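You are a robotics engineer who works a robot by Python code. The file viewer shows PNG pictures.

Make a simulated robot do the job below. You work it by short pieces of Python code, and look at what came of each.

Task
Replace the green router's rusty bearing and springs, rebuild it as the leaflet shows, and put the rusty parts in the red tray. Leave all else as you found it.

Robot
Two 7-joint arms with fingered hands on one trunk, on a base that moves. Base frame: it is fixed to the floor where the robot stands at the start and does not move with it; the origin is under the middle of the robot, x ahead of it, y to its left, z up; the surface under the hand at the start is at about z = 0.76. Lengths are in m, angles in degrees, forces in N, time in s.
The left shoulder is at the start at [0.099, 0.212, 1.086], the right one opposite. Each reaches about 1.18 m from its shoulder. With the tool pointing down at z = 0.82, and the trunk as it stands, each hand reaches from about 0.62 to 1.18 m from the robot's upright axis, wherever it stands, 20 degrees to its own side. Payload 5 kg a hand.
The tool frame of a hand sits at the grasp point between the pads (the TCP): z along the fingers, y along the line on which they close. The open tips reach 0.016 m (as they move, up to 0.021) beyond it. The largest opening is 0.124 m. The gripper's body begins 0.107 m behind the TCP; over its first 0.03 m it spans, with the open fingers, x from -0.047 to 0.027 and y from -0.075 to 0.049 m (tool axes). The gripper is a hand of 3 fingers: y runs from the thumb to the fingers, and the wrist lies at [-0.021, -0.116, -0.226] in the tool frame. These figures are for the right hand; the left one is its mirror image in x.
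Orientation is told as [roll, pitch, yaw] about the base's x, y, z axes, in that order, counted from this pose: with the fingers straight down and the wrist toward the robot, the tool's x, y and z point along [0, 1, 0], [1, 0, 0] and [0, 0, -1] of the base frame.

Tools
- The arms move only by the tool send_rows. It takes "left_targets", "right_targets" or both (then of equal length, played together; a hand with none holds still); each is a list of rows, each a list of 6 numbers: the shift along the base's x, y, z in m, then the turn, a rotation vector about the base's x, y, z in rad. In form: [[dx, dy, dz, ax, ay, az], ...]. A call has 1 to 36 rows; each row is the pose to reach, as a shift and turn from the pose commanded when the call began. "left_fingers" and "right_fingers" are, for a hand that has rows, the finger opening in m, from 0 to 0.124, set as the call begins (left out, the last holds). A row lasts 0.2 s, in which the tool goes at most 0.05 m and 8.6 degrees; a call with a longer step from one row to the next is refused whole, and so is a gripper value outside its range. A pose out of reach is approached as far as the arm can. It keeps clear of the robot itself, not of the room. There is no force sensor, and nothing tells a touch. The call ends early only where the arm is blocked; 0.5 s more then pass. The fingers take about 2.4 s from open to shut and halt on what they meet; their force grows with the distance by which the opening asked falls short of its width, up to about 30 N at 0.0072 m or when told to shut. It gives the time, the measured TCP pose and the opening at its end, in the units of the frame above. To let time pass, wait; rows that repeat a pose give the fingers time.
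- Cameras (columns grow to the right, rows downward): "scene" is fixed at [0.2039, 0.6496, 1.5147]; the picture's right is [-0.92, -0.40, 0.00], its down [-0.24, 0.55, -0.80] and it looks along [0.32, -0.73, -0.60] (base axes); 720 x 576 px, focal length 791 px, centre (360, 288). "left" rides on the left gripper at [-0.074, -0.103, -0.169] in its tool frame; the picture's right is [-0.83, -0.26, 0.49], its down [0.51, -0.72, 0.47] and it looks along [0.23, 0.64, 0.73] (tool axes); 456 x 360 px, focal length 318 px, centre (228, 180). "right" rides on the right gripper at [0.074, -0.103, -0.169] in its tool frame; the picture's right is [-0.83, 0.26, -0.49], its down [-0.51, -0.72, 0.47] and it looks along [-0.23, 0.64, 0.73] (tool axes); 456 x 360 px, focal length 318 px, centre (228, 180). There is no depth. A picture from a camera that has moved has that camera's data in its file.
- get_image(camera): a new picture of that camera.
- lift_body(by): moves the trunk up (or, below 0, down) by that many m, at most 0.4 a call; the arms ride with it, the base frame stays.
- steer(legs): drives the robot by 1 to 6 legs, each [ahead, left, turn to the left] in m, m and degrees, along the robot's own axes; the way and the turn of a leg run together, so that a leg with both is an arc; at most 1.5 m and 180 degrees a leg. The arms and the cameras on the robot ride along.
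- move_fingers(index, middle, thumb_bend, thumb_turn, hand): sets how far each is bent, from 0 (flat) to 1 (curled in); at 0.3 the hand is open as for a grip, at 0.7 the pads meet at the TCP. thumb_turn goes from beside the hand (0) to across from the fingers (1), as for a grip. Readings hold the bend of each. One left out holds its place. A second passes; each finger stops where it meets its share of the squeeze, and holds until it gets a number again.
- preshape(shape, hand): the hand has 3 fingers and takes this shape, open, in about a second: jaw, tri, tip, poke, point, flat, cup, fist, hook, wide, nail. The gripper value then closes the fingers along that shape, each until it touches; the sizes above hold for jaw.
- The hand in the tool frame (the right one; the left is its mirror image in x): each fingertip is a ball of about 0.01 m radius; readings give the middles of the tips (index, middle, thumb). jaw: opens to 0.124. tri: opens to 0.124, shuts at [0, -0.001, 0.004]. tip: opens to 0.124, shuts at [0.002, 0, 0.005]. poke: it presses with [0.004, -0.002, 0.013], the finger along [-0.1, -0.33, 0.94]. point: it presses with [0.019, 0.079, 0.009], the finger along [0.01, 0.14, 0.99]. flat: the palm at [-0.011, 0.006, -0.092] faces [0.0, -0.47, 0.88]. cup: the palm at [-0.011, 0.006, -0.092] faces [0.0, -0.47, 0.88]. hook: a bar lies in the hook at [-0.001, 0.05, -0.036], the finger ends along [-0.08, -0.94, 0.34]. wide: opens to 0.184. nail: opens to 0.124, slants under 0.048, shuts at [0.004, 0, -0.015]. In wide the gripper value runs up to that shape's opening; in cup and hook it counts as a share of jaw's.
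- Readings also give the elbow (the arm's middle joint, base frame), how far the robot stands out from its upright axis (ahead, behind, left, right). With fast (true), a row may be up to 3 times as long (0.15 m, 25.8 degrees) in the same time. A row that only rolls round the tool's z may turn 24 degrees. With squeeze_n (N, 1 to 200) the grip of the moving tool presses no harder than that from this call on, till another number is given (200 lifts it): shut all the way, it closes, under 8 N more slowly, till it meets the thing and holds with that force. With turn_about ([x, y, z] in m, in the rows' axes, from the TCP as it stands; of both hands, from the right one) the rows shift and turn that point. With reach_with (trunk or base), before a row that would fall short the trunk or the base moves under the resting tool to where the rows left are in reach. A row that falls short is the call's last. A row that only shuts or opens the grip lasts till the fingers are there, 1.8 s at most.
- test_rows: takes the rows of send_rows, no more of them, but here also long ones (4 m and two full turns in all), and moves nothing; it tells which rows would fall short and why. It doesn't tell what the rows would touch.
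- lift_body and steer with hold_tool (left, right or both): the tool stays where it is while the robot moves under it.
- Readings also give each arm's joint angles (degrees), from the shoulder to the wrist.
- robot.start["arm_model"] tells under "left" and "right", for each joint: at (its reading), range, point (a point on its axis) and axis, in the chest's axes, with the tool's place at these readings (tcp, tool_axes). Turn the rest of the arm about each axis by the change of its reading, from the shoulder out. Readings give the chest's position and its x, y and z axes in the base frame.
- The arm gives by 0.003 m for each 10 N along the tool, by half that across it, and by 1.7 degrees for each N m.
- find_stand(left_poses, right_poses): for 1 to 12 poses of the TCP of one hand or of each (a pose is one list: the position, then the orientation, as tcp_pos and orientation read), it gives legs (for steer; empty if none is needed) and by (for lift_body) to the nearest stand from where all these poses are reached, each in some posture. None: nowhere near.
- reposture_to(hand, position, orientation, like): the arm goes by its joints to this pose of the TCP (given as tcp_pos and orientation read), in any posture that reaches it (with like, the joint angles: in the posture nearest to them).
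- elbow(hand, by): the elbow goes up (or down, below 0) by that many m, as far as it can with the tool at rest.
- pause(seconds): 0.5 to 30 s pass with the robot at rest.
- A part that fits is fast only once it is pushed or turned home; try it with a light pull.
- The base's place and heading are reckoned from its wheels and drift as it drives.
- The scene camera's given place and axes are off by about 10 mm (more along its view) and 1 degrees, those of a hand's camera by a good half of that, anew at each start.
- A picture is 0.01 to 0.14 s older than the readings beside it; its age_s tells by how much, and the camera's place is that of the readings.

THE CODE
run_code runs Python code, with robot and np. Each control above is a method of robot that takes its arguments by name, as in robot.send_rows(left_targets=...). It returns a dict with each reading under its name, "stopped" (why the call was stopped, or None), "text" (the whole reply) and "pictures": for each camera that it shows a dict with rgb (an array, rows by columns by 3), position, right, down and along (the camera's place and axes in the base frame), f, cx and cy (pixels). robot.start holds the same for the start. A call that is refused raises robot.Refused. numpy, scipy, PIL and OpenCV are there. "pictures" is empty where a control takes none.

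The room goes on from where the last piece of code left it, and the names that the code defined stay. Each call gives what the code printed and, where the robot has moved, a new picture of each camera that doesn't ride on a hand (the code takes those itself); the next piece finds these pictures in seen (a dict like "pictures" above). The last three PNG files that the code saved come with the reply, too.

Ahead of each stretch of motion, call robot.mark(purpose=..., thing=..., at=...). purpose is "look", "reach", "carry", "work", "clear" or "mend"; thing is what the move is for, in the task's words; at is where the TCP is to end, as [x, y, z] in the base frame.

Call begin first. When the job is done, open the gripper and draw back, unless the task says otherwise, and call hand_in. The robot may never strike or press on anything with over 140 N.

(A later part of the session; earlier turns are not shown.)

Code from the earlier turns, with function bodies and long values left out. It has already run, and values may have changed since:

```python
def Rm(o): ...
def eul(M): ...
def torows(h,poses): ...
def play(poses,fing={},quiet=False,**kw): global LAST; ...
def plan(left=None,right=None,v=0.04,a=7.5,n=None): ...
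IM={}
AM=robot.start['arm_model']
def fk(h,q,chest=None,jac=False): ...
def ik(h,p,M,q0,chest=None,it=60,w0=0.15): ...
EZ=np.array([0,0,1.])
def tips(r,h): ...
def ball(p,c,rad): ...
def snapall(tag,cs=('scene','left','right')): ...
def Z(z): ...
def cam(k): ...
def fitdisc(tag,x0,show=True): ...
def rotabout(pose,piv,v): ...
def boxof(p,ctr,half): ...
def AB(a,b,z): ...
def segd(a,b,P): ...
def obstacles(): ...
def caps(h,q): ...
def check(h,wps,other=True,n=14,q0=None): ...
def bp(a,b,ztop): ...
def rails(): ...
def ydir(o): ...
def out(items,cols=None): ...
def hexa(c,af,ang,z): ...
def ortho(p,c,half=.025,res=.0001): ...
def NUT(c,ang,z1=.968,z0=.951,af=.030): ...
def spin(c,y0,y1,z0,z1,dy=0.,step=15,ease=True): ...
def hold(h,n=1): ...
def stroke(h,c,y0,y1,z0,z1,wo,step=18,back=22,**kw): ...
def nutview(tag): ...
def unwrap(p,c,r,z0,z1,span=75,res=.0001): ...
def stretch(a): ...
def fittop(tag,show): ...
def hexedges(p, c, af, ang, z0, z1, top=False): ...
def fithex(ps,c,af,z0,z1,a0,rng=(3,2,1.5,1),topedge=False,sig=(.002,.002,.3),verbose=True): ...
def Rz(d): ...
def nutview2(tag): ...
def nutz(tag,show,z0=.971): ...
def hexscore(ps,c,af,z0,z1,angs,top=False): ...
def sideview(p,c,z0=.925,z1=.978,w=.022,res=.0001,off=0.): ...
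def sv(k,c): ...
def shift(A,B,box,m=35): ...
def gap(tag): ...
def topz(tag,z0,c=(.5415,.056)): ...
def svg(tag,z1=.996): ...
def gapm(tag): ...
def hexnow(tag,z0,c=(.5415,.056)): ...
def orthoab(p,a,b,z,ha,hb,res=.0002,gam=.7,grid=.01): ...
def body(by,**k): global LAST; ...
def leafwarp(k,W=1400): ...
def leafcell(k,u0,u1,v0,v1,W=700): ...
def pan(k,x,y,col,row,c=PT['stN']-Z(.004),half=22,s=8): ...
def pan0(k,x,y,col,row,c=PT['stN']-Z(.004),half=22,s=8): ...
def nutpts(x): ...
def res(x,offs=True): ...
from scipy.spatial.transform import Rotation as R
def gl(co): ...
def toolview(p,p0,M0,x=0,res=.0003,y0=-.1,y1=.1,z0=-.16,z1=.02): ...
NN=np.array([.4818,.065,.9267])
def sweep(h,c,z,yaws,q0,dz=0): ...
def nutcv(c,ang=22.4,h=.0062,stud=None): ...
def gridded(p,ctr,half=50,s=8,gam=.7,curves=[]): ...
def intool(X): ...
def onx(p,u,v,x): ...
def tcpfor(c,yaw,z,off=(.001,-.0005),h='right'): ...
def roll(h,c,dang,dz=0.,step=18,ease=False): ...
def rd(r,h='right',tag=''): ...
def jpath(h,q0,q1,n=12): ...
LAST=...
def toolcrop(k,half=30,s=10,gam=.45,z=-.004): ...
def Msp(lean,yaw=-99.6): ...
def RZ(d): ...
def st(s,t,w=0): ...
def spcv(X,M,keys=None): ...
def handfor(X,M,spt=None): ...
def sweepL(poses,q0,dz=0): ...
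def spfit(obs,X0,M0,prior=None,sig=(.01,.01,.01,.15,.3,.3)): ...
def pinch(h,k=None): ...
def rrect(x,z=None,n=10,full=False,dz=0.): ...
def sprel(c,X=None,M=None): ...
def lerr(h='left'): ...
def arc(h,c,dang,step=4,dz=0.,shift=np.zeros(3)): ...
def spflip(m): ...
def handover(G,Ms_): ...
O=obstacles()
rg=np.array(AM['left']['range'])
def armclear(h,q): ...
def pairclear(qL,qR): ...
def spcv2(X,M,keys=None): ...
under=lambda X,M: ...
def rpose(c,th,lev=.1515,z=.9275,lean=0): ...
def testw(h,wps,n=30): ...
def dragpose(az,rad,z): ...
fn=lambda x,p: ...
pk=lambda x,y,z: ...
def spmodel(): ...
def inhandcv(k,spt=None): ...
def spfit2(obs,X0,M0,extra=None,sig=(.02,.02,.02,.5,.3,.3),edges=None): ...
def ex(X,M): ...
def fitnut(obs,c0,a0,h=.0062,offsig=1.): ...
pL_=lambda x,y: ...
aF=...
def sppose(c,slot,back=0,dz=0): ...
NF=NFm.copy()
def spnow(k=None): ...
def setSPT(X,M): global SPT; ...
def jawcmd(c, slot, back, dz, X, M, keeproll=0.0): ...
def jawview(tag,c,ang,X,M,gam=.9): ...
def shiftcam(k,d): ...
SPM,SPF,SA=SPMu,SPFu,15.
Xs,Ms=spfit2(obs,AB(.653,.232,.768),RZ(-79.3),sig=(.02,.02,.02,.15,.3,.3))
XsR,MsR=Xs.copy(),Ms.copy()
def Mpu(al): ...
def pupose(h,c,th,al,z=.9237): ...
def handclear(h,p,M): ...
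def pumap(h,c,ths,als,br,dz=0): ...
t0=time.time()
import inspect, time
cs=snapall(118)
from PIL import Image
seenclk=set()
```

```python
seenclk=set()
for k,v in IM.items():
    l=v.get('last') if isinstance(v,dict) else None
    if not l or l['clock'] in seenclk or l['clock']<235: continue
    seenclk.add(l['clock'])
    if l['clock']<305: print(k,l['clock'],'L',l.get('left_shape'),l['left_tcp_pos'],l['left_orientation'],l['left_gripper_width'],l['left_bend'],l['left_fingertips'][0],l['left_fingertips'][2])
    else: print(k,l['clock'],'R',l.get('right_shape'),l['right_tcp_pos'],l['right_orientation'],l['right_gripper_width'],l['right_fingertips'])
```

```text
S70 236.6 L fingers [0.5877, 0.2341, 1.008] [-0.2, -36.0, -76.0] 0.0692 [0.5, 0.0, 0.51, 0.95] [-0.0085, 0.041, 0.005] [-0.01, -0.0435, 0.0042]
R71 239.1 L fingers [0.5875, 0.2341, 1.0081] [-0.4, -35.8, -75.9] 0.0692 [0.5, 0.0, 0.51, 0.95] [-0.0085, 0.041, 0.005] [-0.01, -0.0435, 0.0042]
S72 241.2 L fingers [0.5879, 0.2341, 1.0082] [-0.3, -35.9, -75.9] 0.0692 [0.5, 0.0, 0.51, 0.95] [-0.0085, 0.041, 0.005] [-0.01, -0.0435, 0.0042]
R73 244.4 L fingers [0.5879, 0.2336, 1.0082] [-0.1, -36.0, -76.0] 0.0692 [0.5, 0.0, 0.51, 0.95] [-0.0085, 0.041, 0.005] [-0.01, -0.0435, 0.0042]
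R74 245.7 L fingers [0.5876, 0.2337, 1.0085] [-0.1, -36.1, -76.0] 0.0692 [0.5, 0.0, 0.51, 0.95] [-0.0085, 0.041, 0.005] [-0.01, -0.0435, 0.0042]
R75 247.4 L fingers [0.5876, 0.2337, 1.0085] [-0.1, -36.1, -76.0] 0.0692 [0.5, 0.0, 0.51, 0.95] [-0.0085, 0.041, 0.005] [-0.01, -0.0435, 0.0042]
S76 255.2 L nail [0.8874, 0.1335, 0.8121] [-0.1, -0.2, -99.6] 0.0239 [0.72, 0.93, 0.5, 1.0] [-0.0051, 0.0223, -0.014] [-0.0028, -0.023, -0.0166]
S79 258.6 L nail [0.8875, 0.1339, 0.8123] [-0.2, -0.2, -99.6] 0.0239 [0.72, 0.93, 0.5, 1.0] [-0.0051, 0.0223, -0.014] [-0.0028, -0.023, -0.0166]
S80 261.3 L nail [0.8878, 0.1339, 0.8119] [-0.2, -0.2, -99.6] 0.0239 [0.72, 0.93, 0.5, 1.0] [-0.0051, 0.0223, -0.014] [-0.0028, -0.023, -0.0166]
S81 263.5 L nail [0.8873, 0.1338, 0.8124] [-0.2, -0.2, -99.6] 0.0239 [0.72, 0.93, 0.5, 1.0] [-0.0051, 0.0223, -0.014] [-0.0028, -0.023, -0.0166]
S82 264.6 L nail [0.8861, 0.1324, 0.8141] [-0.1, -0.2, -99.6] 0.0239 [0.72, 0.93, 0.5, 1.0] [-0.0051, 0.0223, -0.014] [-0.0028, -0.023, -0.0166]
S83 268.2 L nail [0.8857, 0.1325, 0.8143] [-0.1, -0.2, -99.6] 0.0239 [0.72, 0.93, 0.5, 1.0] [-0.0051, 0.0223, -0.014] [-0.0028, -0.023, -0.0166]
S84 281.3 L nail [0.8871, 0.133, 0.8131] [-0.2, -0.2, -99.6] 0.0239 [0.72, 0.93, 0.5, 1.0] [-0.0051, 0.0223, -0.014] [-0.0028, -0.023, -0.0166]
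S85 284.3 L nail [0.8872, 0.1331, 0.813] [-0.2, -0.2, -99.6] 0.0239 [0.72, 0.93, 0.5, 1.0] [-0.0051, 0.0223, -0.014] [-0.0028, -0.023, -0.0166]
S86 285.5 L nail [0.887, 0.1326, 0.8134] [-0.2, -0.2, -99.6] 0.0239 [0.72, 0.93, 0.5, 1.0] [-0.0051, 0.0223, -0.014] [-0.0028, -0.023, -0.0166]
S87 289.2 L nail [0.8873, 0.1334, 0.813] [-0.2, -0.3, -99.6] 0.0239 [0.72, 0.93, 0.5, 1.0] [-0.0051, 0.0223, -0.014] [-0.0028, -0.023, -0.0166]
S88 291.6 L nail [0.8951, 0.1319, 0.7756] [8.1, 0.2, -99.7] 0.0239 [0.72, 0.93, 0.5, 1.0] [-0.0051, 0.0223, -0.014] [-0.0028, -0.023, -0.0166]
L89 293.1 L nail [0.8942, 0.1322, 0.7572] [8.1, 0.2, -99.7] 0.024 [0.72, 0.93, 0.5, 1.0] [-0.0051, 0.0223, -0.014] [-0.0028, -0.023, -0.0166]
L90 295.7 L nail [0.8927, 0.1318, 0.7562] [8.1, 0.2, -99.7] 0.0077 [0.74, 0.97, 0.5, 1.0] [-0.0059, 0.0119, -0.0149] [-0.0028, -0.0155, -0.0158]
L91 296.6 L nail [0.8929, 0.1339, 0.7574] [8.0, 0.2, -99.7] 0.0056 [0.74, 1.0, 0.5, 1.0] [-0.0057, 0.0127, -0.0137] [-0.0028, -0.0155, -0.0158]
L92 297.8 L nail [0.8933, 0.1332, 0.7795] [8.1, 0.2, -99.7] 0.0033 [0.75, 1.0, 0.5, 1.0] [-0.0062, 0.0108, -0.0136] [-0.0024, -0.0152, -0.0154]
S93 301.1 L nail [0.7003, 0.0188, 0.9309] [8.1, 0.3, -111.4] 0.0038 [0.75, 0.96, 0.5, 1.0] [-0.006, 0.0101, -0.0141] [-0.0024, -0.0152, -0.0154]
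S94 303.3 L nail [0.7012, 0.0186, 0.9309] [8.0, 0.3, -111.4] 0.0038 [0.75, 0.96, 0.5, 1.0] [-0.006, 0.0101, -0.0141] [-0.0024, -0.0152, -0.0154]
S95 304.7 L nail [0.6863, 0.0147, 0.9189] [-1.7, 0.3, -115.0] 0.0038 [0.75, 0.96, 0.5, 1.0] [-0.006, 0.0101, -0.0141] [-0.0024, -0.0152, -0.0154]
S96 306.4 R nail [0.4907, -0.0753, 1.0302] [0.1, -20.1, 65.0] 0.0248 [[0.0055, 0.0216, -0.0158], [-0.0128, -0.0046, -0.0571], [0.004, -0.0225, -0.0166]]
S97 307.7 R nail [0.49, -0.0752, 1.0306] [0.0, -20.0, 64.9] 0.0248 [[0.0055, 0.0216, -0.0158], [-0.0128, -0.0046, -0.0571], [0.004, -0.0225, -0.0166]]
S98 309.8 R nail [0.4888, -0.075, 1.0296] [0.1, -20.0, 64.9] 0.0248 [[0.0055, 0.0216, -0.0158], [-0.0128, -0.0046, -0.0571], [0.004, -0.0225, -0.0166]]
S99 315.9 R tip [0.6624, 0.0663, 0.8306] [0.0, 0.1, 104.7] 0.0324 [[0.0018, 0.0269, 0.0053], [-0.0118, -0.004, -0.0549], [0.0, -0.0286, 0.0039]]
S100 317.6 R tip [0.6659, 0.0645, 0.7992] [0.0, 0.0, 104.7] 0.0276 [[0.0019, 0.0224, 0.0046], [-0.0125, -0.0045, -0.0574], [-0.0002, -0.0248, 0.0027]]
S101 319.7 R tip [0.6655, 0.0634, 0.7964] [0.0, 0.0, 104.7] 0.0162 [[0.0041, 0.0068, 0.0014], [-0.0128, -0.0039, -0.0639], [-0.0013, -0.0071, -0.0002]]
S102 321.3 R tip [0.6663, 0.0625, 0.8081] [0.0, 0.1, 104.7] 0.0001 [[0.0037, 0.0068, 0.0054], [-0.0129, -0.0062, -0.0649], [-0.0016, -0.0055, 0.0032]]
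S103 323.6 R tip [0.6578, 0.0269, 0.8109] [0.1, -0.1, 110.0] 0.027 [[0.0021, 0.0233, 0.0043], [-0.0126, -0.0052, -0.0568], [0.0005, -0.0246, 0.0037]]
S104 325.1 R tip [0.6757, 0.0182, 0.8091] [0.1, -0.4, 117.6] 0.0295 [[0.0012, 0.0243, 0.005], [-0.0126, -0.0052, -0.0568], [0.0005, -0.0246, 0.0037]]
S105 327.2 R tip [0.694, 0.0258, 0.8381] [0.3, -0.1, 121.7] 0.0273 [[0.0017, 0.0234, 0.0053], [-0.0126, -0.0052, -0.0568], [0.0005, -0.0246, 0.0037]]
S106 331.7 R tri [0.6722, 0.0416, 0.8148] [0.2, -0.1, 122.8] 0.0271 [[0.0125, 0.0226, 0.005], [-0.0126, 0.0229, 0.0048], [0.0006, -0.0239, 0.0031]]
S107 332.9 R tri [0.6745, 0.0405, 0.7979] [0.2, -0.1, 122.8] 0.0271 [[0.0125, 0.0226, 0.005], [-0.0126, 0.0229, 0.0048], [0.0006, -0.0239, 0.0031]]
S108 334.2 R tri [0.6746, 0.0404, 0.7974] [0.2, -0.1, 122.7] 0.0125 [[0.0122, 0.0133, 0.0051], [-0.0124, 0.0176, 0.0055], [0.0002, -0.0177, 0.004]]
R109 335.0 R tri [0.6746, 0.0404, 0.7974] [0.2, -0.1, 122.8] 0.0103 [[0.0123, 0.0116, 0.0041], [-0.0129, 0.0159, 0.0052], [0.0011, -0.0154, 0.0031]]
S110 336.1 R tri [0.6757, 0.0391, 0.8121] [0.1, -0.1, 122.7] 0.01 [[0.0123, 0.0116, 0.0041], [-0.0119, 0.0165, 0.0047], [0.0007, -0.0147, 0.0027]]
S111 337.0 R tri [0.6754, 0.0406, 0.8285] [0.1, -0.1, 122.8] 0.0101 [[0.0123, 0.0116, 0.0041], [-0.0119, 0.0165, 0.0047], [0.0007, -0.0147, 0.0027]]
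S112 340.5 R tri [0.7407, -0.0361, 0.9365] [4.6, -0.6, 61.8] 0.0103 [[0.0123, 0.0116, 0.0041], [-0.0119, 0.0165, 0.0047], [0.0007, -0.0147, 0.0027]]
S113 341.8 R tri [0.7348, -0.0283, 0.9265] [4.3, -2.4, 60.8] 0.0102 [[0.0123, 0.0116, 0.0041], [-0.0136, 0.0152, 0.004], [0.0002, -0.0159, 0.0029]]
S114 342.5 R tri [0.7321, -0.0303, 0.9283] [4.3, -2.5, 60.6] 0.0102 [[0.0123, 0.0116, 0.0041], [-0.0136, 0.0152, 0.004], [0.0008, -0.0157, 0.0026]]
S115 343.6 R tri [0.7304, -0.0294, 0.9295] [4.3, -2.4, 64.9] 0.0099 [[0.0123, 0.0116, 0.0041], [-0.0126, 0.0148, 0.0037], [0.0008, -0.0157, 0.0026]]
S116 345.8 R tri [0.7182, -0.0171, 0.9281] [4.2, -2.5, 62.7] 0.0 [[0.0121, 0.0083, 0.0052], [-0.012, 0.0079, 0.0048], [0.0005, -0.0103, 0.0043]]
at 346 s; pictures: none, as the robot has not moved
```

```python
for k in ['S95','S96','S97','S98']:
    l=IM[k]['last'];print(k,l['clock'],'L',l.get('left_shape'),l['left_tcp_pos'],l['left_orientation'],l['left_gripper_width'],l['left_bend'],l['left_fingertips'])
print([k for k in IM if k[1:] in('92','93','94','95','96','97','98')])
def big(k,box,s):
    im=Image.fromarray(IM[k]['rgb']).crop(box);return np.array(im.resize((im.width*s,im.height*s),Image.BICUBIC))
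out([big(k,(0,0,456,360),2) for k in ['R95','R97','L95','L97'] if k in IM],2)
```

```text
S95 304.7 L nail [0.6863, 0.0147, 0.9189] [-1.7, 0.3, -115.0] 0.0038 [0.75, 0.96, 0.5, 1.0] [[-0.006, 0.0101, -0.0141], [0.0132, -0.0042, -0.0619], [-0.0024, -0.0152, -0.0154]]
S96 306.4 L nail [0.6662, 0.0158, 0.9183] [-1.8, 0.4, -114.9] 0.0041 [0.75, 0.96, 0.5, 1.0] [[-0.006, 0.0103, -0.0141], [0.0132, -0.0042, -0.0619], [-0.0014, -0.0152, -0.0162]]
S97 307.7 L nail [0.6711, 0.0346, 0.9156] [-1.8, 0.2, -99.6] 0.003 [0.75, 0.97, 0.52, 1.0] [[-0.006, 0.0103, -0.0141], [0.0134, -0.0035, -0.064], [-0.0023, -0.0106, -0.019]]
S98 309.8 L nail [0.6704, 0.0707, 0.9172] [-1.5, 0.0, -75.4] 0.0001 [0.76, 1.0, 0.55, 1.0] [[-0.007, 0.0044, -0.0151], [0.0123, -0.0023, -0.0715], [-0.0006, -0.0077, -0.0179]]
['L92', 'S93', 'L93', 'R93', 'S94', 'L94', 'R94', 'S95', 'R95', 'S96', 'R96', 'S97', 'R97', 'S98', 'L98', 'R98']
at 346 s; pictures: v132.png
```

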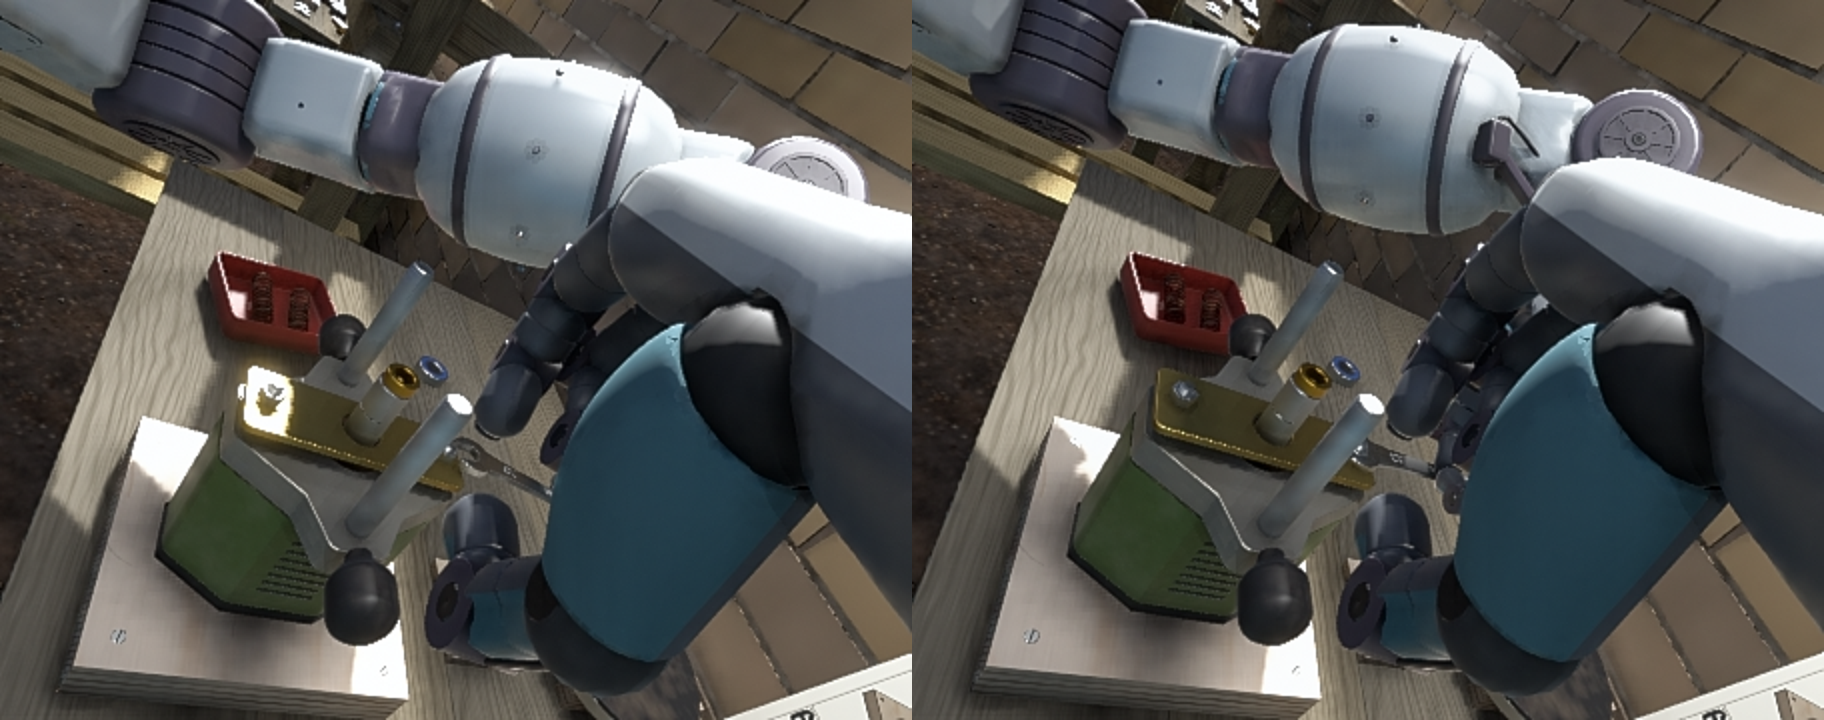

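```python
for k in ['S88','S118']:
    l=IM[k]['last'];print(l['chest position'],l['chest axes'],l['trunk travel left (down, up)'])
for h in ['right']:
    p,M,pts,axs=fk(h,np.array(LAST[h+'_joint angles']),None,True);print(pts.round(3));print(axs.round(2));print(np.linalg.norm(np.diff(pts,axis=0),axis=1).round(3))
print({k:v for k,v in AM['right'].items()})
print(list(O.keys()))
```

```text
[-0.0075, 0.0011, 0.9832] [[0.7432, -0.0003, -0.6691], [0.0004, 1.0, 0.0], [0.6691, -0.0003, 0.7432]] [-0.164, 0.4]
[-0.036, 0.0008, 1.0862] [[0.8018, -0.0004, -0.5976], [0.0004, 1.0, 0.0], [0.5976, -0.0003, 0.8018]] [-0.264, 0.3]
[[-0.02  -0.127  1.074]
 [-0.02  -0.211  1.074]
 [ 0.097 -0.295  1.075]
 [ 0.389 -0.461  1.082]
 [ 0.506 -0.375  1.103]
 [ 0.694 -0.145  1.146]
 [ 0.707 -0.113  1.104]]
[[-0.   -1.    0.  ]
 [ 0.01 -0.   -1.  ]
 [ 0.81 -0.58  0.01]
 [-0.09 -0.11  0.99]
 [ 0.63  0.77  0.15]
 [ 0.78 -0.59 -0.22]
 [ 0.24  0.59 -0.77]]
[0.084 0.144 0.337 0.146 0.3   0.055]
{'at': [105.28, 54.3, -36.39, 127.93, -113.51, 108.62, -125.43], 'range': [[-66.0, 170.0], [-23.0, 147.0], [-147.0, 147.0], [2.0, 144.0], [-164.0, 164.0], [-115.0, 115.0], [-172.0, 172.0]], 'point': [[0.02, -0.128, 0.0], [0.02, -0.2117, 0.0], [0.1008, -0.3283, 0.0221], [0.2984, -0.5878, 0.106], [0.2991, -0.494, 0.2177], [0.255, -0.2621, 0.4033], [0.3077, -0.2621, 0.3874]], 'axis': [[0.0, -1.0, 0.0], [0.2636, 0.0, -0.9646], [0.5629, -0.8121, 0.1538], [-0.787, -0.4697, 0.4], [-0.1468, 0.7723, 0.6181], [-0.2356, 0.5796, -0.7801], [0.9573, -0.0001, -0.2892]], 'slides': [False, False, False, False, False, False, False], 'tcp': [0.4816, -0.2408, 0.2897], 'tool_axes': [[0.0001, 1.0, -0.0001], [0.807, 0.0, 0.5905], [0.5905, -0.0002, -0.807]]}
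['cols', 'body', 'leaf', 'rack']
at 346 s; pictures: none, as the robot has not moved
```

```python
def chestat(dz=0.,bx=0.,by=0.):
    t=np.radians(36.7-53*dz) if dz<=0 else np.radians(36.7-50*dz)
    cp=np.array([-.036-.285*dz+bx,.0008+by,1.0862+1.03*dz]);c,s=np.cos(t),np.sin(t)
    return cp,np.array([[c,0,-s],[0,1,0],[s,0,c]]).T
def fkb(h,Q,chest):
    m=AM[h];cp,cA=chest;N=len(Q);Rr=np.tile(cA,(N,1,1));t=np.tile(cp,(N,1));pts=[];axs=[]
    for i in range(7):
        a=np.array(m['axis'][i]);a/=np.linalg.norm(a);pt=np.array(m['point'][i])
        pts.append(Rr@pt+t);axs.append(Rr@a)
        Ri=R.from_rotvec(np.radians(Q[:,i]-m['at'][i])[:,None]*a).as_matrix()
        t=np.einsum('nij,nj->ni',Rr,pt-Ri@pt)+t;Rr=Rr@Ri
    return Rr@np.array(m['tcp'])+t,Rr@np.array(m['tool_axes']).T,np.stack(pts,1),np.stack(axs,1)
RG=np.array(AM['right']['range'])
def ikb(h,P,Ms,Q,chest,it=45):
    Q=Q.copy();mid=RG.mean(1);hw=(RG[:,1]-RG[:,0])/2
    for k in range(it):
        pp,MM,pts,axs=fkb(h,Q,chest)
        e=np.c_[P-pp,.3*R.from_matrix(Ms@MM.transpose(0,2,1)).as_rotvec()]
        J=np.concatenate([np.cross(axs,pp[:,None]-pts),.3*axs],2).transpose(0,2,1)
        W=1/(1+20*((Q-mid)/hw)**8)
        JW=J*W[:,None,:];dq=np.einsum('nji,nj->ni',JW,np.linalg.solve(JW@J.transpose(0,2,1)+2e-5*np.eye(6),e[...,None])[...,0])
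        dq=np.degrees(dq);dq*=np.minimum(1,18/(np.abs(dq).max(1,keepdims=True)+1e-9));Q=np.clip(Q+dq,RG[:,0]+1,RG[:,1]-1)
    return Q,np.linalg.norm(e,axis=1),pts
def segdb(A,B,P):
    d=B-A;t=np.clip(np.einsum('nmj,nj->nm',P[None]-A[:,None],d)/(d*d).sum(1)[:,None],0,1)
    return np.linalg.norm(A[:,None]+t[...,None]*d[:,None]-P[None],axis=2).min(1)
OP=np.concatenate(list(O.values()))
def clearb(h,P,Ms,pts,chest):
    sx=1 if h=='right' else -1
    W=P+Ms@np.array([-.021*sx,-.116,-.226])
    cs=[(pts[:,3],pts[:,3]+.72*(pts[:,5]-pts[:,3]),.08),(pts[:,4],pts[:,5],.055),(pts[:,5],W,.06),(W,P+Ms@np.array([-.01*sx,.02,-.09]),.04),(P+Ms@np.array([.074*sx,-.103,-.169]),W,.025)]
    c=np.min([segdb(a,b,OP)-r for a,b,r in cs],0)
    tor=np.array([chest[0]+chest[1]@[0,0,z] for z in np.arange(-.45,.11,.05)])
    ct=np.min([segdb(a,b,tor)-r-.14 for a,b,r in cs],0)
    lo=np.min([np.where(np.maximum(a[:,0],b[:,0])>.30,np.minimum(a[:,2],b[:,2])-r-.761,1) for a,b,r in cs],0)
    return np.min([c,ct,lo],0)
rng=np.random.default_rng(0)
def seeds(n,br):
    Q=np.c_[rng.uniform(20,160,n),rng.uniform(10,110,n),rng.uniform(-130,20,n),rng.uniform(60,135,n),rng.uniform(-140,140,n),br*rng.uniform(20,100,n),rng.uniform(-150,150,n)];return Q
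def sols(h,poses,br,chest,n=40):
    P=np.repeat([p for p,M in poses],n,0);Ms=np.repeat([M for p,M in poses],n,0)
    Q,e,pts=ikb(h,P,Ms,seeds(len(P),br),chest);mg=np.minimum(Q-RG[:,0],RG[:,1]-Q).min(1);cl=clearb(h,P,Ms,pts,chest)
    ok=(e<.001)&(Q[:,5]*br>8)&(cl>.005);sc=np.where(ok,mg,-1).reshape(-1,n);i=sc.argmax(1);idx=np.arange(len(poses))*n+i
    return sc.max(1),Q[idx],cl[idx],pts[idx,3]
def pumap2(h,c,ths,als,br,chest):
    print(h,'br',br,'     ',''.join('%4d'%a for a in als))
    for th in ths:
        ps=[pupose(h,c,th,a) for a in als];s,Q,cl,el=sols(h,ps,br,chest)
        print('%15d '%th,''.join('   x' if handclear(h,*p)<.006 else '   .' if v<2 else '%4d'%v for v,p in zip(s,ps)))
t0=time.time()
als=range(-30,166,15)
for dz in(0,.2):
    print('dz',dz)
    for br in(1,-1):
        print('near');pumap2('right',NN,[-185,-160,-142,-120,-100,-88],als,br,chestat(dz))
        print('far');pumap2('right',NF,[-75,-57,-30,0,20],als,br,chestat(dz))
print(time.time()-t0)
```

```text
dz 0
near
right br 1        -30 -15   0  15  30  45  60  75  90 105 120 135 150 165
           -185     3   .   .   .   .   .   .   .   .   5  14  22   .   .
           -160     .   .   .   .   .   .   .   .   .   6  14  22   .  30
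           -142     2   .   .   .   .   .   .   .   .   9  17  25  32   .
           -120     2   .   .   .   .   .   .   .   8  16  24  32  30   .
           -100     5   .   .   .   .   .   .   7  15  24  32  34  23  17
            -88     7   .   .   .   .   .   3  11  20  28  37  32  25  16
far
right br 1        -30 -15   0  15  30  45  60  75  90 105 120 135 150 165
            -75     .   .   .  11  12  17  24  33  43  44  34  20  10   .
            -57     .   .   .  17  19  23  30  39  50  42  29   .   .   .
            -30     .   .   .  22  27  31  38  47  53  41  29   .   .   .
              0    25   .   .   .   .  35  42  51  48  44   .   .   .   .
             20     .  27   .   .   .   .  41  50  54  44  33   .   .   .
near
right br -1        -30 -15   0  15  30  45  60  75  90 105 120 135 150 165
           -185     8   .   .   .   .   .   .   .   .   5  14  22   .   .
           -160     2   .   .   .   .   .   .   .   .   6  14  22   .  22
           -142     2   .   .   .   .   .   .   .   .   9  17  25  26   .
           -120     2   .   .   .   .   .   .   .   8  16  24  29  22   .
           -100     5   .   .   .   .   .   .   7  15  24  32  26  20  15
            -88     8   .   .   .   .   .   3  11  20  28  30  23  18  13
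far
right br -1        -30 -15   0  15  30  45  60  75  90 105 120 135 150 165
            -75     .   .   .  11  12  17  19  33  40  36  25  16   8   .
            -57     .   .   .  17  19  23  17  36  40  33  25   .   .   .
            -30     .   .   .  26  27  30  16  32  43  32  23   .   .   .
              0    24   .   .   .   .  34  15  29  44  37   .   .   .   .
             20     .  28   .   .   .   .   2  31  38  39  26   .   .   .
dz 0.2
near
right br 1        -30 -15   0  15  30  45  60  75  90 105 120 135 150 165
           -185     8  17  11   5   .   .   3   8  14  22  30  38   .   .
           -160    11  11   5   .   .   .   2   8  15  22  30  38   .  32
           -142    16   9   3   .   .   .   4  11  18  26  34  41  37   .
           -120    16  10   4   .   .   4  10  16  24  32  41  41  33   .
           -100    18  13   6   .   4  10  16  23  31  40  48  35  28  22
            -88    20  16   .   .   5  14  20  27  36  45  45  32  27  18
far
right br 1        -30 -15   0  15  30  45  60  75  90 105 120 135 150 165
            -75     .   .   .   .  14  33  41  50  60  48  33  19   .   .
            -57     .   .   .   .  15  39  47  57  57  45  28   .   .   .
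            -30     .   .   .   2  14  38  55  62  57  42   .   .   .   .
              0    24   .   .   .   .  33  57  55  49  36   .   .   .   .
             20     .  23   .   .   .   .  53  51  46  37   .   .   .   .
near
right br -1        -30 -15   0  15  30  45  60  75  90 105 120 135 150 165
           -185     6  15  11   5   2   .   3   8  14  22  30  38   .   .
           -160     9  11   5   .   .   .   2   8  15  22  30  38   .  28
           -142    10   9   3   .   .   .   4  11  18  26  34  38  33   .
           -120    15  10   4   2   2   4  10  16  24  32  38  32  29   .
           -100    19  13   8   6   6  10  16  23  31  40  35  31  25  18
            -88    13  16  11   9  10  14  20  27  36  43  35  28  21  12
far
right br -1        -30 -15   0  15  30  45  60  75  90 105 120 135 150 165
            -75     .   .   .  27  29  33  33  46  50  39  28  16   .   .
            -57     .   .   .  33  35  36  31  49  48  27  23   .   .   .
            -30     .   .   .  42  43  35  31  48  46  33   .   .   .   .
              0    25   .   .   .   .  36  30  47  47  36   .   .   .   .
             20     .  29   .   .   .   .  20  42  39  36   .   .   .   .
39.93152976036072
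at 346 s; pictures: none, as the robot has not moved
```

```python
def p3(h,c,th,rel,u=.1375,z=.9237):
    M=Mpu(th+rel);return np.r_[c[:2],z]+u*RZ(th)[:,0]-M@[0,-.001,.0045],M
for dz in(0,.1,.2,.3):
  for br in(1,-1):
    for nm,c,ths in(('near',NN,range(-200,-84,10)),('far',NF,range(-10,101,10))):
        ps=[p3('right',c,t,-90) for t in ths];s,Q,cl,el=sols('right',ps,br,chestat(dz),n=60)
        print(dz,br,nm,' '.join('%d:%s'%(t,'x' if handclear('right',*p)<.006 else '.' if v<2 else int(v)) for t,v,p in zip(ths,s,ps)))
```

```text
0 1 near -200:. -190:. -180:. -170:4 -160:10 -150:17 -140:24 -130:32 -120:29 -110:. -100:. -90:10
0 1 far -10:. 0:. 10:2 20:5 30:7 40:10 50:12 60:15 70:. 80:. 90:25 100:x
0 -1 near -200:. -190:. -180:. -170:4 -160:10 -150:17 -140:24 -130:27 -120:22 -110:. -100:. -90:11
0 -1 far -10:. 0:. 10:2 20:5 30:7 40:10 50:12 60:15 70:. 80:. 90:25 100:x
0.1 1 near -200:. -190:2 -180:6 -170:11 -160:17 -150:24 -140:31 -130:39 -120:31 -110:. -100:. -90:13
0.1 1 far -10:. 0:. 10:. 20:3 30:7 40:10 50:12 60:14 70:. 80:. 90:23 100:x
0.1 -1 near -200:. -190:2 -180:6 -170:11 -160:17 -150:24 -140:31 -130:30 -120:27 -110:. -100:. -90:12
0.1 -1 far -10:. 0:. 10:. 20:3 30:7 40:9 50:12 60:15 70:. 80:. 90:26 100:x
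0.2 1 near -200:9 -190:12 -180:16 -170:21 -160:27 -150:34 -140:41 -130:40 -120:32 -110:. -100:. -90:12
0.2 1 far -10:. 0:. 10:. 20:. 30:. 40:7 50:12 60:15 70:. 80:. 90:19 100:x
0.2 -1 near -200:9 -190:12 -180:16 -170:21 -160:27 -150:34 -140:37 -130:35 -120:28 -110:. -100:. -90:14
0.2 -1 far -10:. 0:. 10:. 20:. 30:. 40:7 50:12 60:15 70:. 80:. 90:27 100:x
0.3 1 near -200:22 -190:24 -180:28 -170:33 -160:39 -150:46 -140:46 -130:40 -120:33 -110:. -100:. -90:10
0.3 1 far -10:. 0:. 10:. 20:. 30:. 40:. 50:5 60:11 70:. 80:. 90:13 100:x
0.3 -1 near -200:22 -190:24 -180:28 -170:33 -160:39 -150:46 -140:42 -130:36 -120:29 -110:. -100:. -90:10
0.3 -1 far -10:. 0:. 10:. 20:. 30:. 40:. 50:5 60:12 70:. 80:. 90:28 100:x
at 346 s; pictures: none, as the robot has not moved
```

```python
np.set_printoptions(suppress=True,linewidth=170)
CH=(np.array(LAST['chest position']),np.array(LAST['chest axes']).T)
FLs=np.diag([1.,-1,-1])
def Lfor(X,M,u=.072,hz=-.008):
    Mh=M@FLs;c=X+M@[u,0,-.00275];return c-Mh@[-.004,-.002,hz],Mh
def Rfor(X,M,u=.1375,rel=-90):
    z=M@RZ(rel)[:,0];y=-M[:,2];Mh=np.c_[np.cross(y,z),y,z];c=X+M@[u,0,-.00275];return c-Mh@[0,-.001,.0045],Mh
print(SPF)
pk_=Lfor(XsR,MsR);print('pick',pk_[0].round(4),eul(pk_[1]))
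for br in(1,-1):
    s,Q,cl,el=sols('left',[pk_],br,CH,n=300);print('L',br,s,Q.round(0),cl.round(3),el.round(2))
for br in(1,-1):
    ps=[p3('right',NN,t,-90) for t in(-160,-142,-120,-110)]+[p3('right',NF,t,-90) for t in(35,50,65)]+[p3('right',NF,t,90) for t in(-60,-20,20)]
    s,Q,cl,el=sols('right',ps,br,CH,n=150)
    print('R',br);print(np.c_[s.round(0),Q.round(0),cl.round(3),el.round(2)])
```

```text
{'tl': array([-0.012 ,  0.0042, -0.0008]), 'tr': array([-0.0083, -0.0097, -0.0008]), 'apex': array([ 0.007 ,  0.0019, -0.0003]), 'ring': array([0.1495, 0.    , 0.0012]), 'cl': array([ 0.0021,  0.0074, -0.0003]), 'cr': array([ 0.0055, -0.0054, -0.0003]), 'n13': array([ 0.0315,  0.001 , -0.001 ])}
pick [0.6972 0.0371 0.7641] [   3.1367   13.672  -170.0333]
L 1 [31.1718] [[ 136.   17. -116.   69.  -52.   84.   51.]] [0.011] [[0.44 0.32 1.14]]
L -1 [30.9996] [[ 136.   18. -115.   69.  128.  -84. -129.]] [0.011] [[0.44 0.33 1.13]]
R 1
[[  11.     154.      56.    -126.     133.     -34.      37.     -73.       0.086    0.25    -0.59     1.19 ]
 [  23.     142.      55.    -113.     121.     -33.      62.     -86.       0.049    0.28    -0.58     1.14 ]
 [  31.     139.      45.    -111.     104.     -31.      84.    -103.       0.01     0.34    -0.53     1.14 ]
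 [  -1.     169.       6.    -146.     100.      14.      85.     171.       0.       0.35    -0.24     1.37 ]
 [   9.     139.     -14.    -114.      64.    -108.     106.     128.       0.024    0.43    -0.07     1.16 ]
 [  13.     141.     -10.    -111.      79.    -114.     102.     126.       0.027    0.44    -0.1      1.17 ]
 [  17.     142.      -6.    -109.      92.    -121.      98.     123.       0.007    0.44    -0.13     1.18 ]
 [  17.     148.      50.    -120.     127.    -141.      42.      75.       0.023    0.3     -0.56     1.18 ]
 [  44.     126.      47.     -93.     100.     -68.      37.     -29.       0.089    0.33    -0.54     1.07 ]
 [  43.     125.      26.     -92.      67.     -38.      72.     -80.       0.057    0.43    -0.39     1.06 ]]
R -1
[[  11.     153.      56.    -126.     133.     146.     -37.     107.       0.086    0.25    -0.59     1.19 ]
 [  23.     128.      57.     -97.     121.     140.     -67.     102.       0.049    0.27    -0.59     1.08 ]
 [  23.     122.      47.     -89.     104.     140.     -92.      87.       0.01     0.33    -0.54     1.05 ]
 [  -1.     163.     -22.     146.      98.    -137.    -102.     -13.       0.       0.36    -0.05     1.32 ]
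 [   9.     139.     -14.    -114.      64.      72.    -106.     -52.       0.024    0.43    -0.07     1.16 ]
 [  13.     140.     -10.    -111.      79.      65.    -102.     -54.       0.027    0.44    -0.1      1.17 ]
 [  17.     142.      -6.    -109.      92.      60.     -98.     -57.       0.007    0.44    -0.13     1.19 ]
 [  17.     146.      51.    -118.     127.      39.     -42.    -106.       0.023    0.29    -0.56     1.17 ]
 [  30.     140.      45.    -113.     100.     129.     -27.     140.       0.089    0.34    -0.53     1.15 ]
 [  37.     116.      25.     -75.      67.     127.     -78.     107.       0.057    0.42    -0.38     1.   ]]
at 346 s; pictures: none, as the robot has not moved
```

```python
def Msph(th,rho,pit=0): return R.from_euler('xyz',[rho,pit,th],degrees=True).as_matrix()
qLp=np.array([136,18,-115,69,128,-84,-129.]);qR0=np.array(LAST['right_joint angles']);qRn=np.array([128,57,-97,121,140,-67,102.])
rows=[]
for ring in[(.70,-.03,.93),(.66,-.06,1.0),(.72,-.02,1.02)]:
  for th in(-100,-80,-60):
    for rho in(14,30,45,60,80):
        M=Msph(th,rho);X=np.array(ring)-M@[.1495,0,0]
        pl=Lfor(X,M);pr=Rfor(X,M)
        ql,el_=ik('left',*pl,qLp);qr,er=ik('right',*pr,(qR0+qRn)/2)
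        mg=lambda q:np.minimum(q-RG[:,0],RG[:,1]-q).min()
        print(ring,th,rho,'L',ql.round(0),'%.3f %d %.3f'%(el_,mg(ql),armclear('left',ql)),'R',qr.round(0),'%.3f %d %.3f'%(er,mg(qr),armclear('right',qr)),'pair %.3f'%pairclear(ql,qr))
```

```text
(0.7, -0.03, 0.93) -100 14 L [ 144.   15. -111.   64.  126. -102. -144.] 0.000 12 0.062 R [ 132.   -4. -128.   12.  146. -113.   28.] 0.069 2 0.034 pair -0.013
(0.7, -0.03, 0.93) -100 30 L [ 141.   23. -100.   80.  109.  -93. -134.] 0.000 22 0.040 R [ 140.   11. -112.   46.  128. -102.   43.] 0.000 12 0.063 pair 0.009
(0.7, -0.03, 0.93) -100 45 L [ 137.   29.  -94.   93.   93.  -86. -126.] 0.000 28 0.019 R [ 141.   18. -104.   63.  112.  -93.   53.] 0.000 22 0.080 pair 0.031
(0.7, -0.03, 0.93) -100 60 L [ 133.   33.  -91.  103.   76.  -80. -119.] 0.000 34 -0.002 R [139.  24. -96.  77.  95. -88.  63.] 0.000 26 0.100 pair 0.047
(0.7, -0.03, 0.93) -100 80 L [ 129.   38.  -92.  114.   51.  -73. -107.] 0.000 30 -0.022 R [137.  29. -92.  94.  73. -85.  75.] 0.000 29 0.131 pair 0.047
(0.7, -0.03, 0.93) -80 14 L [ 142.   19. -105.   70.  127.  -98. -121.] 0.000 17 0.051 R [ 130.  -11. -132.    5.  138. -113.    7.] 0.073 2 0.034 pair -0.051
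(0.7, -0.03, 0.93) -80 30 L [ 141.   24.  -99.   83.  110.  -91. -112.] 0.000 24 0.032 R [ 141.    4. -118.   41.  128. -105.   22.] 0.000 9 0.089 pair -0.034
(0.7, -0.03, 0.93) -80 45 L [ 139.   27.  -96.   95.   93.  -87. -103.] 0.000 27 0.013 R [ 141.   15. -105.   61.  112.  -94.   33.] 0.000 21 0.100 pair -0.010
(0.7, -0.03, 0.93) -80 60 L [137.  29. -95. 104.  76. -86. -94.] 0.000 29 -0.007 R [138.  23. -95.  76.  96. -87.  43.] 0.000 27 0.115 pair 0.013
(0.7, -0.03, 0.93) -80 80 L [135.  30. -99. 113.  52. -86. -83.] 0.000 28 -0.027 R [133.  31. -86.  94.  74. -80.  54.] 0.000 34 0.129 pair 0.039
(0.7, -0.03, 0.93) -60 14 L [138.  24. -97.  76. 123. -93. -97.] 0.000 21 0.049 R [ 131.  -15. -136.    7.  130. -113.  -13.] 0.068 2 0.014 pair -0.101
(0.7, -0.03, 0.93) -60 30 L [140.  25. -97.  86. 109. -89. -89.] 0.000 25 0.032 R [ 142.    1. -121.   42.  125. -105.    4.] 0.000 9 0.119 pair -0.075
(0.7, -0.03, 0.93) -60 45 L [140.  24. -98.  94.  94. -88. -81.] 0.000 26 0.015 R [ 142.   13. -106.   61.  111.  -94.   15.] 0.000 20 0.127 pair -0.050
(0.7, -0.03, 0.93) -60 60 L [ 141.   23. -101.  101.   80.  -89.  -73.] 0.000 25 -0.002 R [137.  22. -94.  76.  97. -86.  23.] 0.000 28 0.131 pair -0.027
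(0.7, -0.03, 0.93) -60 80 L [ 144.   19. -109.  107.   63.  -93.  -61.] 0.000 21 -0.020 R [130.  32. -83.  93.  79. -76.  32.] 0.000 39 0.113 pair -0.001
(0.66, -0.06, 1.0) -100 14 L [ 150.   15. -109.   69.  131. -104. -139.] 0.000 11 0.086 R [ 144.   10. -125.   43.  149. -113.   39.] 0.010 2 0.087 pair 0.004
(0.66, -0.06, 1.0) -100 30 L [ 146.   22.  -99.   84.  114.  -96. -129.] 0.000 19 0.064 R [ 147.   18. -112.   58.  131. -103.   47.] 0.000 11 0.108 pair 0.018
(0.66, -0.06, 1.0) -100 45 L [ 142.   27.  -92.   96.   98.  -90. -122.] 0.000 25 0.045 R [ 146.   24. -103.   71.  115.  -96.   56.] 0.000 19 0.128 pair 0.036
(0.66, -0.06, 1.0) -100 60 L [ 138.   31.  -88.  106.   81.  -85. -114.] 0.000 29 0.030 R [145.  29. -95.  84.  99. -92.  64.] 0.000 22 0.151 pair 0.047
(0.66, -0.06, 1.0) -100 80 L [ 133.   35.  -88.  118.   56.  -80. -105.] 0.000 26 0.011 R [142.  33. -90.  99.  78. -90.  75.] 0.000 25 0.162 pair 0.047
(0.66, -0.06, 1.0) -80 14 L [ 147.   19. -102.   75.  130. -100. -115.] 0.000 15 0.069 R [ 146.   -0. -140.   36.  151. -113.   14.] 0.042 2 0.097 pair -0.037
(0.66, -0.06, 1.0) -80 30 L [ 146.   23.  -97.   87.  114.  -94. -107.] 0.000 20 0.046 R [ 148.   12. -118.   55.  131. -105.   27.] 0.000 9 0.122 pair -0.023
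(0.66, -0.06, 1.0) -80 45 L [144.  26. -93.  97.  98. -91. -99.] 0.000 23 0.026 R [ 147.   21. -105.   69.  115.  -97.   36.] 0.000 18 0.140 pair -0.004
(0.66, -0.06, 1.0) -80 60 L [143.  27. -93. 106.  82. -90. -91.] 0.000 25 0.009 R [144.  28. -94.  83.  99. -91.  45.] 0.000 23 0.160 pair 0.015
(0.66, -0.06, 1.0) -80 80 L [142.  27. -97. 116.  60. -91. -80.] 0.000 24 -0.007 R [138.  36. -84. 100.  79. -85.  54.] 0.000 29 0.159 pair 0.037
(0.66, -0.06, 1.0) -60 14 L [142.  23. -93.  80. 126. -95. -90.] 0.000 19 0.060 R [ 148.   -5. -144.   38.  145. -113.   -4.] 0.034 2 0.127 pair -0.074
(0.66, -0.06, 1.0) -60 30 L [144.  23. -94.  89. 113. -93. -84.] 0.000 22 0.043 R [ 150.    8. -121.   55.  128. -106.    9.] 0.000 9 0.135 pair -0.063
(0.66, -0.06, 1.0) -60 45 L [145.  23. -95.  97. 100. -92. -77.] 0.000 22 0.029 R [ 148.   19. -106.   70.  114.  -97.   18.] 0.000 18 0.145 pair -0.043
(0.66, -0.06, 1.0) -60 60 L [147.  21. -98. 103.  87. -93. -70.] 0.000 21 0.018 R [143.  27. -92.  83. 101. -90.  25.] 0.000 24 0.154 pair -0.025
(0.66, -0.06, 1.0) -60 80 L [ 150.   17. -106.  110.   71.  -97.  -60.] 0.000 18 0.014 R [134.  37. -79.  98.  84. -81.  33.] 0.000 33 0.152 pair -0.004
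(0.72, -0.02, 1.02) -100 14 L [ 151.   11. -115.   55.  132. -108. -150.] 0.000 6 0.141 R [ 136.   -7. -124.    5.  144. -113.   29.] 0.095 2 0.084 pair -0.010
(0.72, -0.02, 1.02) -100 30 L [ 147.   21. -101.   73.  114.  -98. -139.] 0.000 17 0.119 R [ 144.    3. -118.   30.  135. -111.   36.] 0.000 4 0.094 pair -0.003
(0.72, -0.02, 1.02) -100 45 L [ 143.   28.  -92.   86.   98.  -91. -131.] 0.000 24 0.100 R [ 147.   13. -107.   52.  119.  -98.   48.] 0.000 16 0.111 pair 0.019
(0.72, -0.02, 1.02) -100 60 L [ 138.   33.  -87.   98.   82.  -85. -124.] 0.000 30 0.086 R [145.  20. -97.  68. 100. -93.  58.] 0.000 22 0.132 pair 0.041
(0.72, -0.02, 1.02) -100 80 L [ 133.   37.  -85.  110.   59.  -77. -114.] 0.000 33 0.059 R [142.  25. -89.  86.  78. -89.  70.] 0.000 25 0.163 pair 0.047
(0.72, -0.02, 1.02) -80 14 L [ 149.   16. -109.   62.  133. -104. -126.] 0.000 11 0.130 R [ 137.  -11. -131.    6.  141. -113.    9.] 0.114 2 0.086 pair -0.053
(0.72, -0.02, 1.02) -80 30 L [ 147.   22. -100.   76.  115.  -96. -117.] 0.000 18 0.110 R [ 142.   -6. -129.   18.  137. -113.   11.] 0.023 2 0.116 pair -0.048
(0.72, -0.02, 1.02) -80 45 L [ 145.   26.  -94.   88.   98.  -92. -108.] 0.000 23 0.090 R [ 147.    9. -109.   49.  119.  -99.   27.] 0.000 15 0.132 pair -0.023
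(0.72, -0.02, 1.02) -80 60 L [ 142.   29.  -92.   99.   82.  -89. -100.] 0.000 25 0.075 R [144.  19. -95.  67. 101. -92.  38.] 0.000 23 0.147 pair 0.001
(0.72, -0.02, 1.02) -80 80 L [140.  30. -94. 109.  59. -88. -90.] 0.000 26 0.053 R [138.  27. -83.  87.  79. -85.  49.] 0.000 30 0.171 pair 0.028
(0.72, -0.02, 1.02) -60 14 L [ 145.   21.  -99.   68.  129.  -99. -101.] 0.000 15 0.116 R [ 138.  -15. -136.    7.  133. -113.  -13.] 0.105 2 0.074 pair -0.104
(0.72, -0.02, 1.02) -60 30 L [146.  23. -97.  79. 114. -95. -94.] 0.000 20 0.095 R [ 143.   -9. -131.   20.  133. -113.   -7.] 0.017 2 0.130 pair -0.084
(0.72, -0.02, 1.02) -60 45 L [146.  24. -96.  88. 100. -93. -86.] 0.000 21 0.076 R [ 148.    7. -110.   49.  118.  -99.    9.] 0.000 15 0.157 pair -0.067
(0.72, -0.02, 1.02) -60 60 L [147.  23. -98.  96.  86. -93. -79.] 0.000 21 0.060 R [144.  18. -94.  66. 102. -91.  19.] 0.000 23 0.167 pair -0.040
(0.72, -0.02, 1.02) -60 80 L [ 148.   21. -104.  104.   68.  -95.  -69.] 0.000 19 0.046 R [135.  28. -79.  85.  84. -82.  28.] 0.000 33 0.182 pair -0.013
at 346 s; pictures: none, as the robot has not moved
```

```python
NOFF=np.array([-.004,-.0004,0])
def npose(c,yaw,z,off=None):
    M=Rm([0,0,yaw]);o=NOFF if off is None else off
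    return np.r_[c[:2],z]-M@np.r_[o[:2],0],M
RW=([.72,-.11,.95],[0,0,85])
pl=npose(NF,-72,.937)
wl=[([.605,.09,1.07],[-6,0,-66]),(pl[0]+Z(.085),pl[1]),(pl[0],pl[1],.03)]
ps=plan(wl,[RW])
for h in ps: print(h,len(ps[h]),robot.test_rows(**{h+'_targets':torows(h,ps[h])})['text'].split('fingertips at')[0][:300])
q=np.array(LAST['left_joint angles'])
for y in(-72,-38,-100,-130,-158):
    q,e=ik('left',*npose(NF,y,.917),q);print(y,q.round(0),round(e,4),round(armclear('left',q),3))
```

```text
left 10 every row is in reach
left 
right 10 every row is in reach
right 
-72 [110.  41. -59. 106.  90. -76. -11.] 0.0 0.045
-38 [117.  45. -69. 116.  70. -74.  32.] 0.0 0.035
-100 [117.  39. -68.  97. 110. -79. -43.] 0.0 0.043
-130 [126.  33. -80.  87. 124. -90. -74.] 0.0 0.03
-158 [ 136.   27.  -96.   80.  134.  -99. -103.] 0.0 0.022
at 346 s; pictures: scene
```

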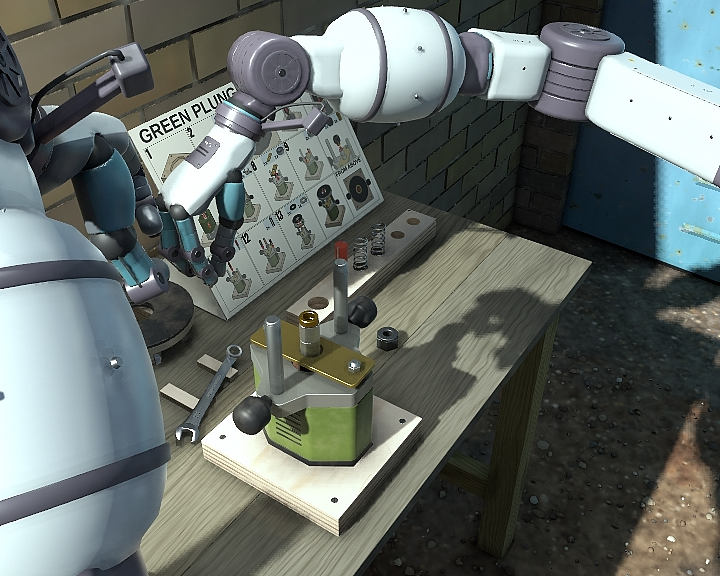

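```python
robot.mark(purpose='reach',thing='far plate nut',at=[*npose(NF,-72,.917)[0]])
r=play(ps,{'left':.018},quiet=True);rd(r,'left');rd(r,'right')
snapall(119)
T=tips(r,'left');print(T.round(4))
def tv(k,c,half=40,s=8,gam=.8,extra=[],h='left',ang=None):
    p=cam(k);T=tips(IM[k]['last'],h)
    return gridded(p,c,half,s,gam=gam,curves=[ball(p,T[0],.01),ball(p,T[2],.01)]+(nutcv(c,aF if ang is None else ang,stud=.9312))+extra)
out([tv('L119',NF,(45,45),6),tv('R119',NF,(45,45),6),tv('S119',NF,(45,45),6)],3)
out([big('L119',(0,0,456,360),2),big('R119',(0,0,456,360),2)],2)
```

```text
t 348.5 w 0.0177 [0.5982, 0.0485, 0.9369] [0.0, 0.3, -72.3] err [-1.6  0.3 -0.1] [-0.005, 0.0188, -0.0153] [-0.0028, -0.0202, -0.017] None 
 t 348.5 w 0.0 [0.7187, -0.1104, 0.9526] [-0.1, 0.0, 85.1] err [-1.3 -0.4  2.6] [0.0122, 0.0049, 0.0041] [-0.0004, -0.0046, 0.0015] None 
[[0.5992 0.029  0.9521]
 [0.6095 0.0561 0.9935]
 [0.5894 0.0668 0.954 ]]
box (177, 186, 267, 276)
box (91, 2, 181, 92)
box (224, 281, 314, 371)
at 348 s; pictures: scene, v133.png, v134.png
```

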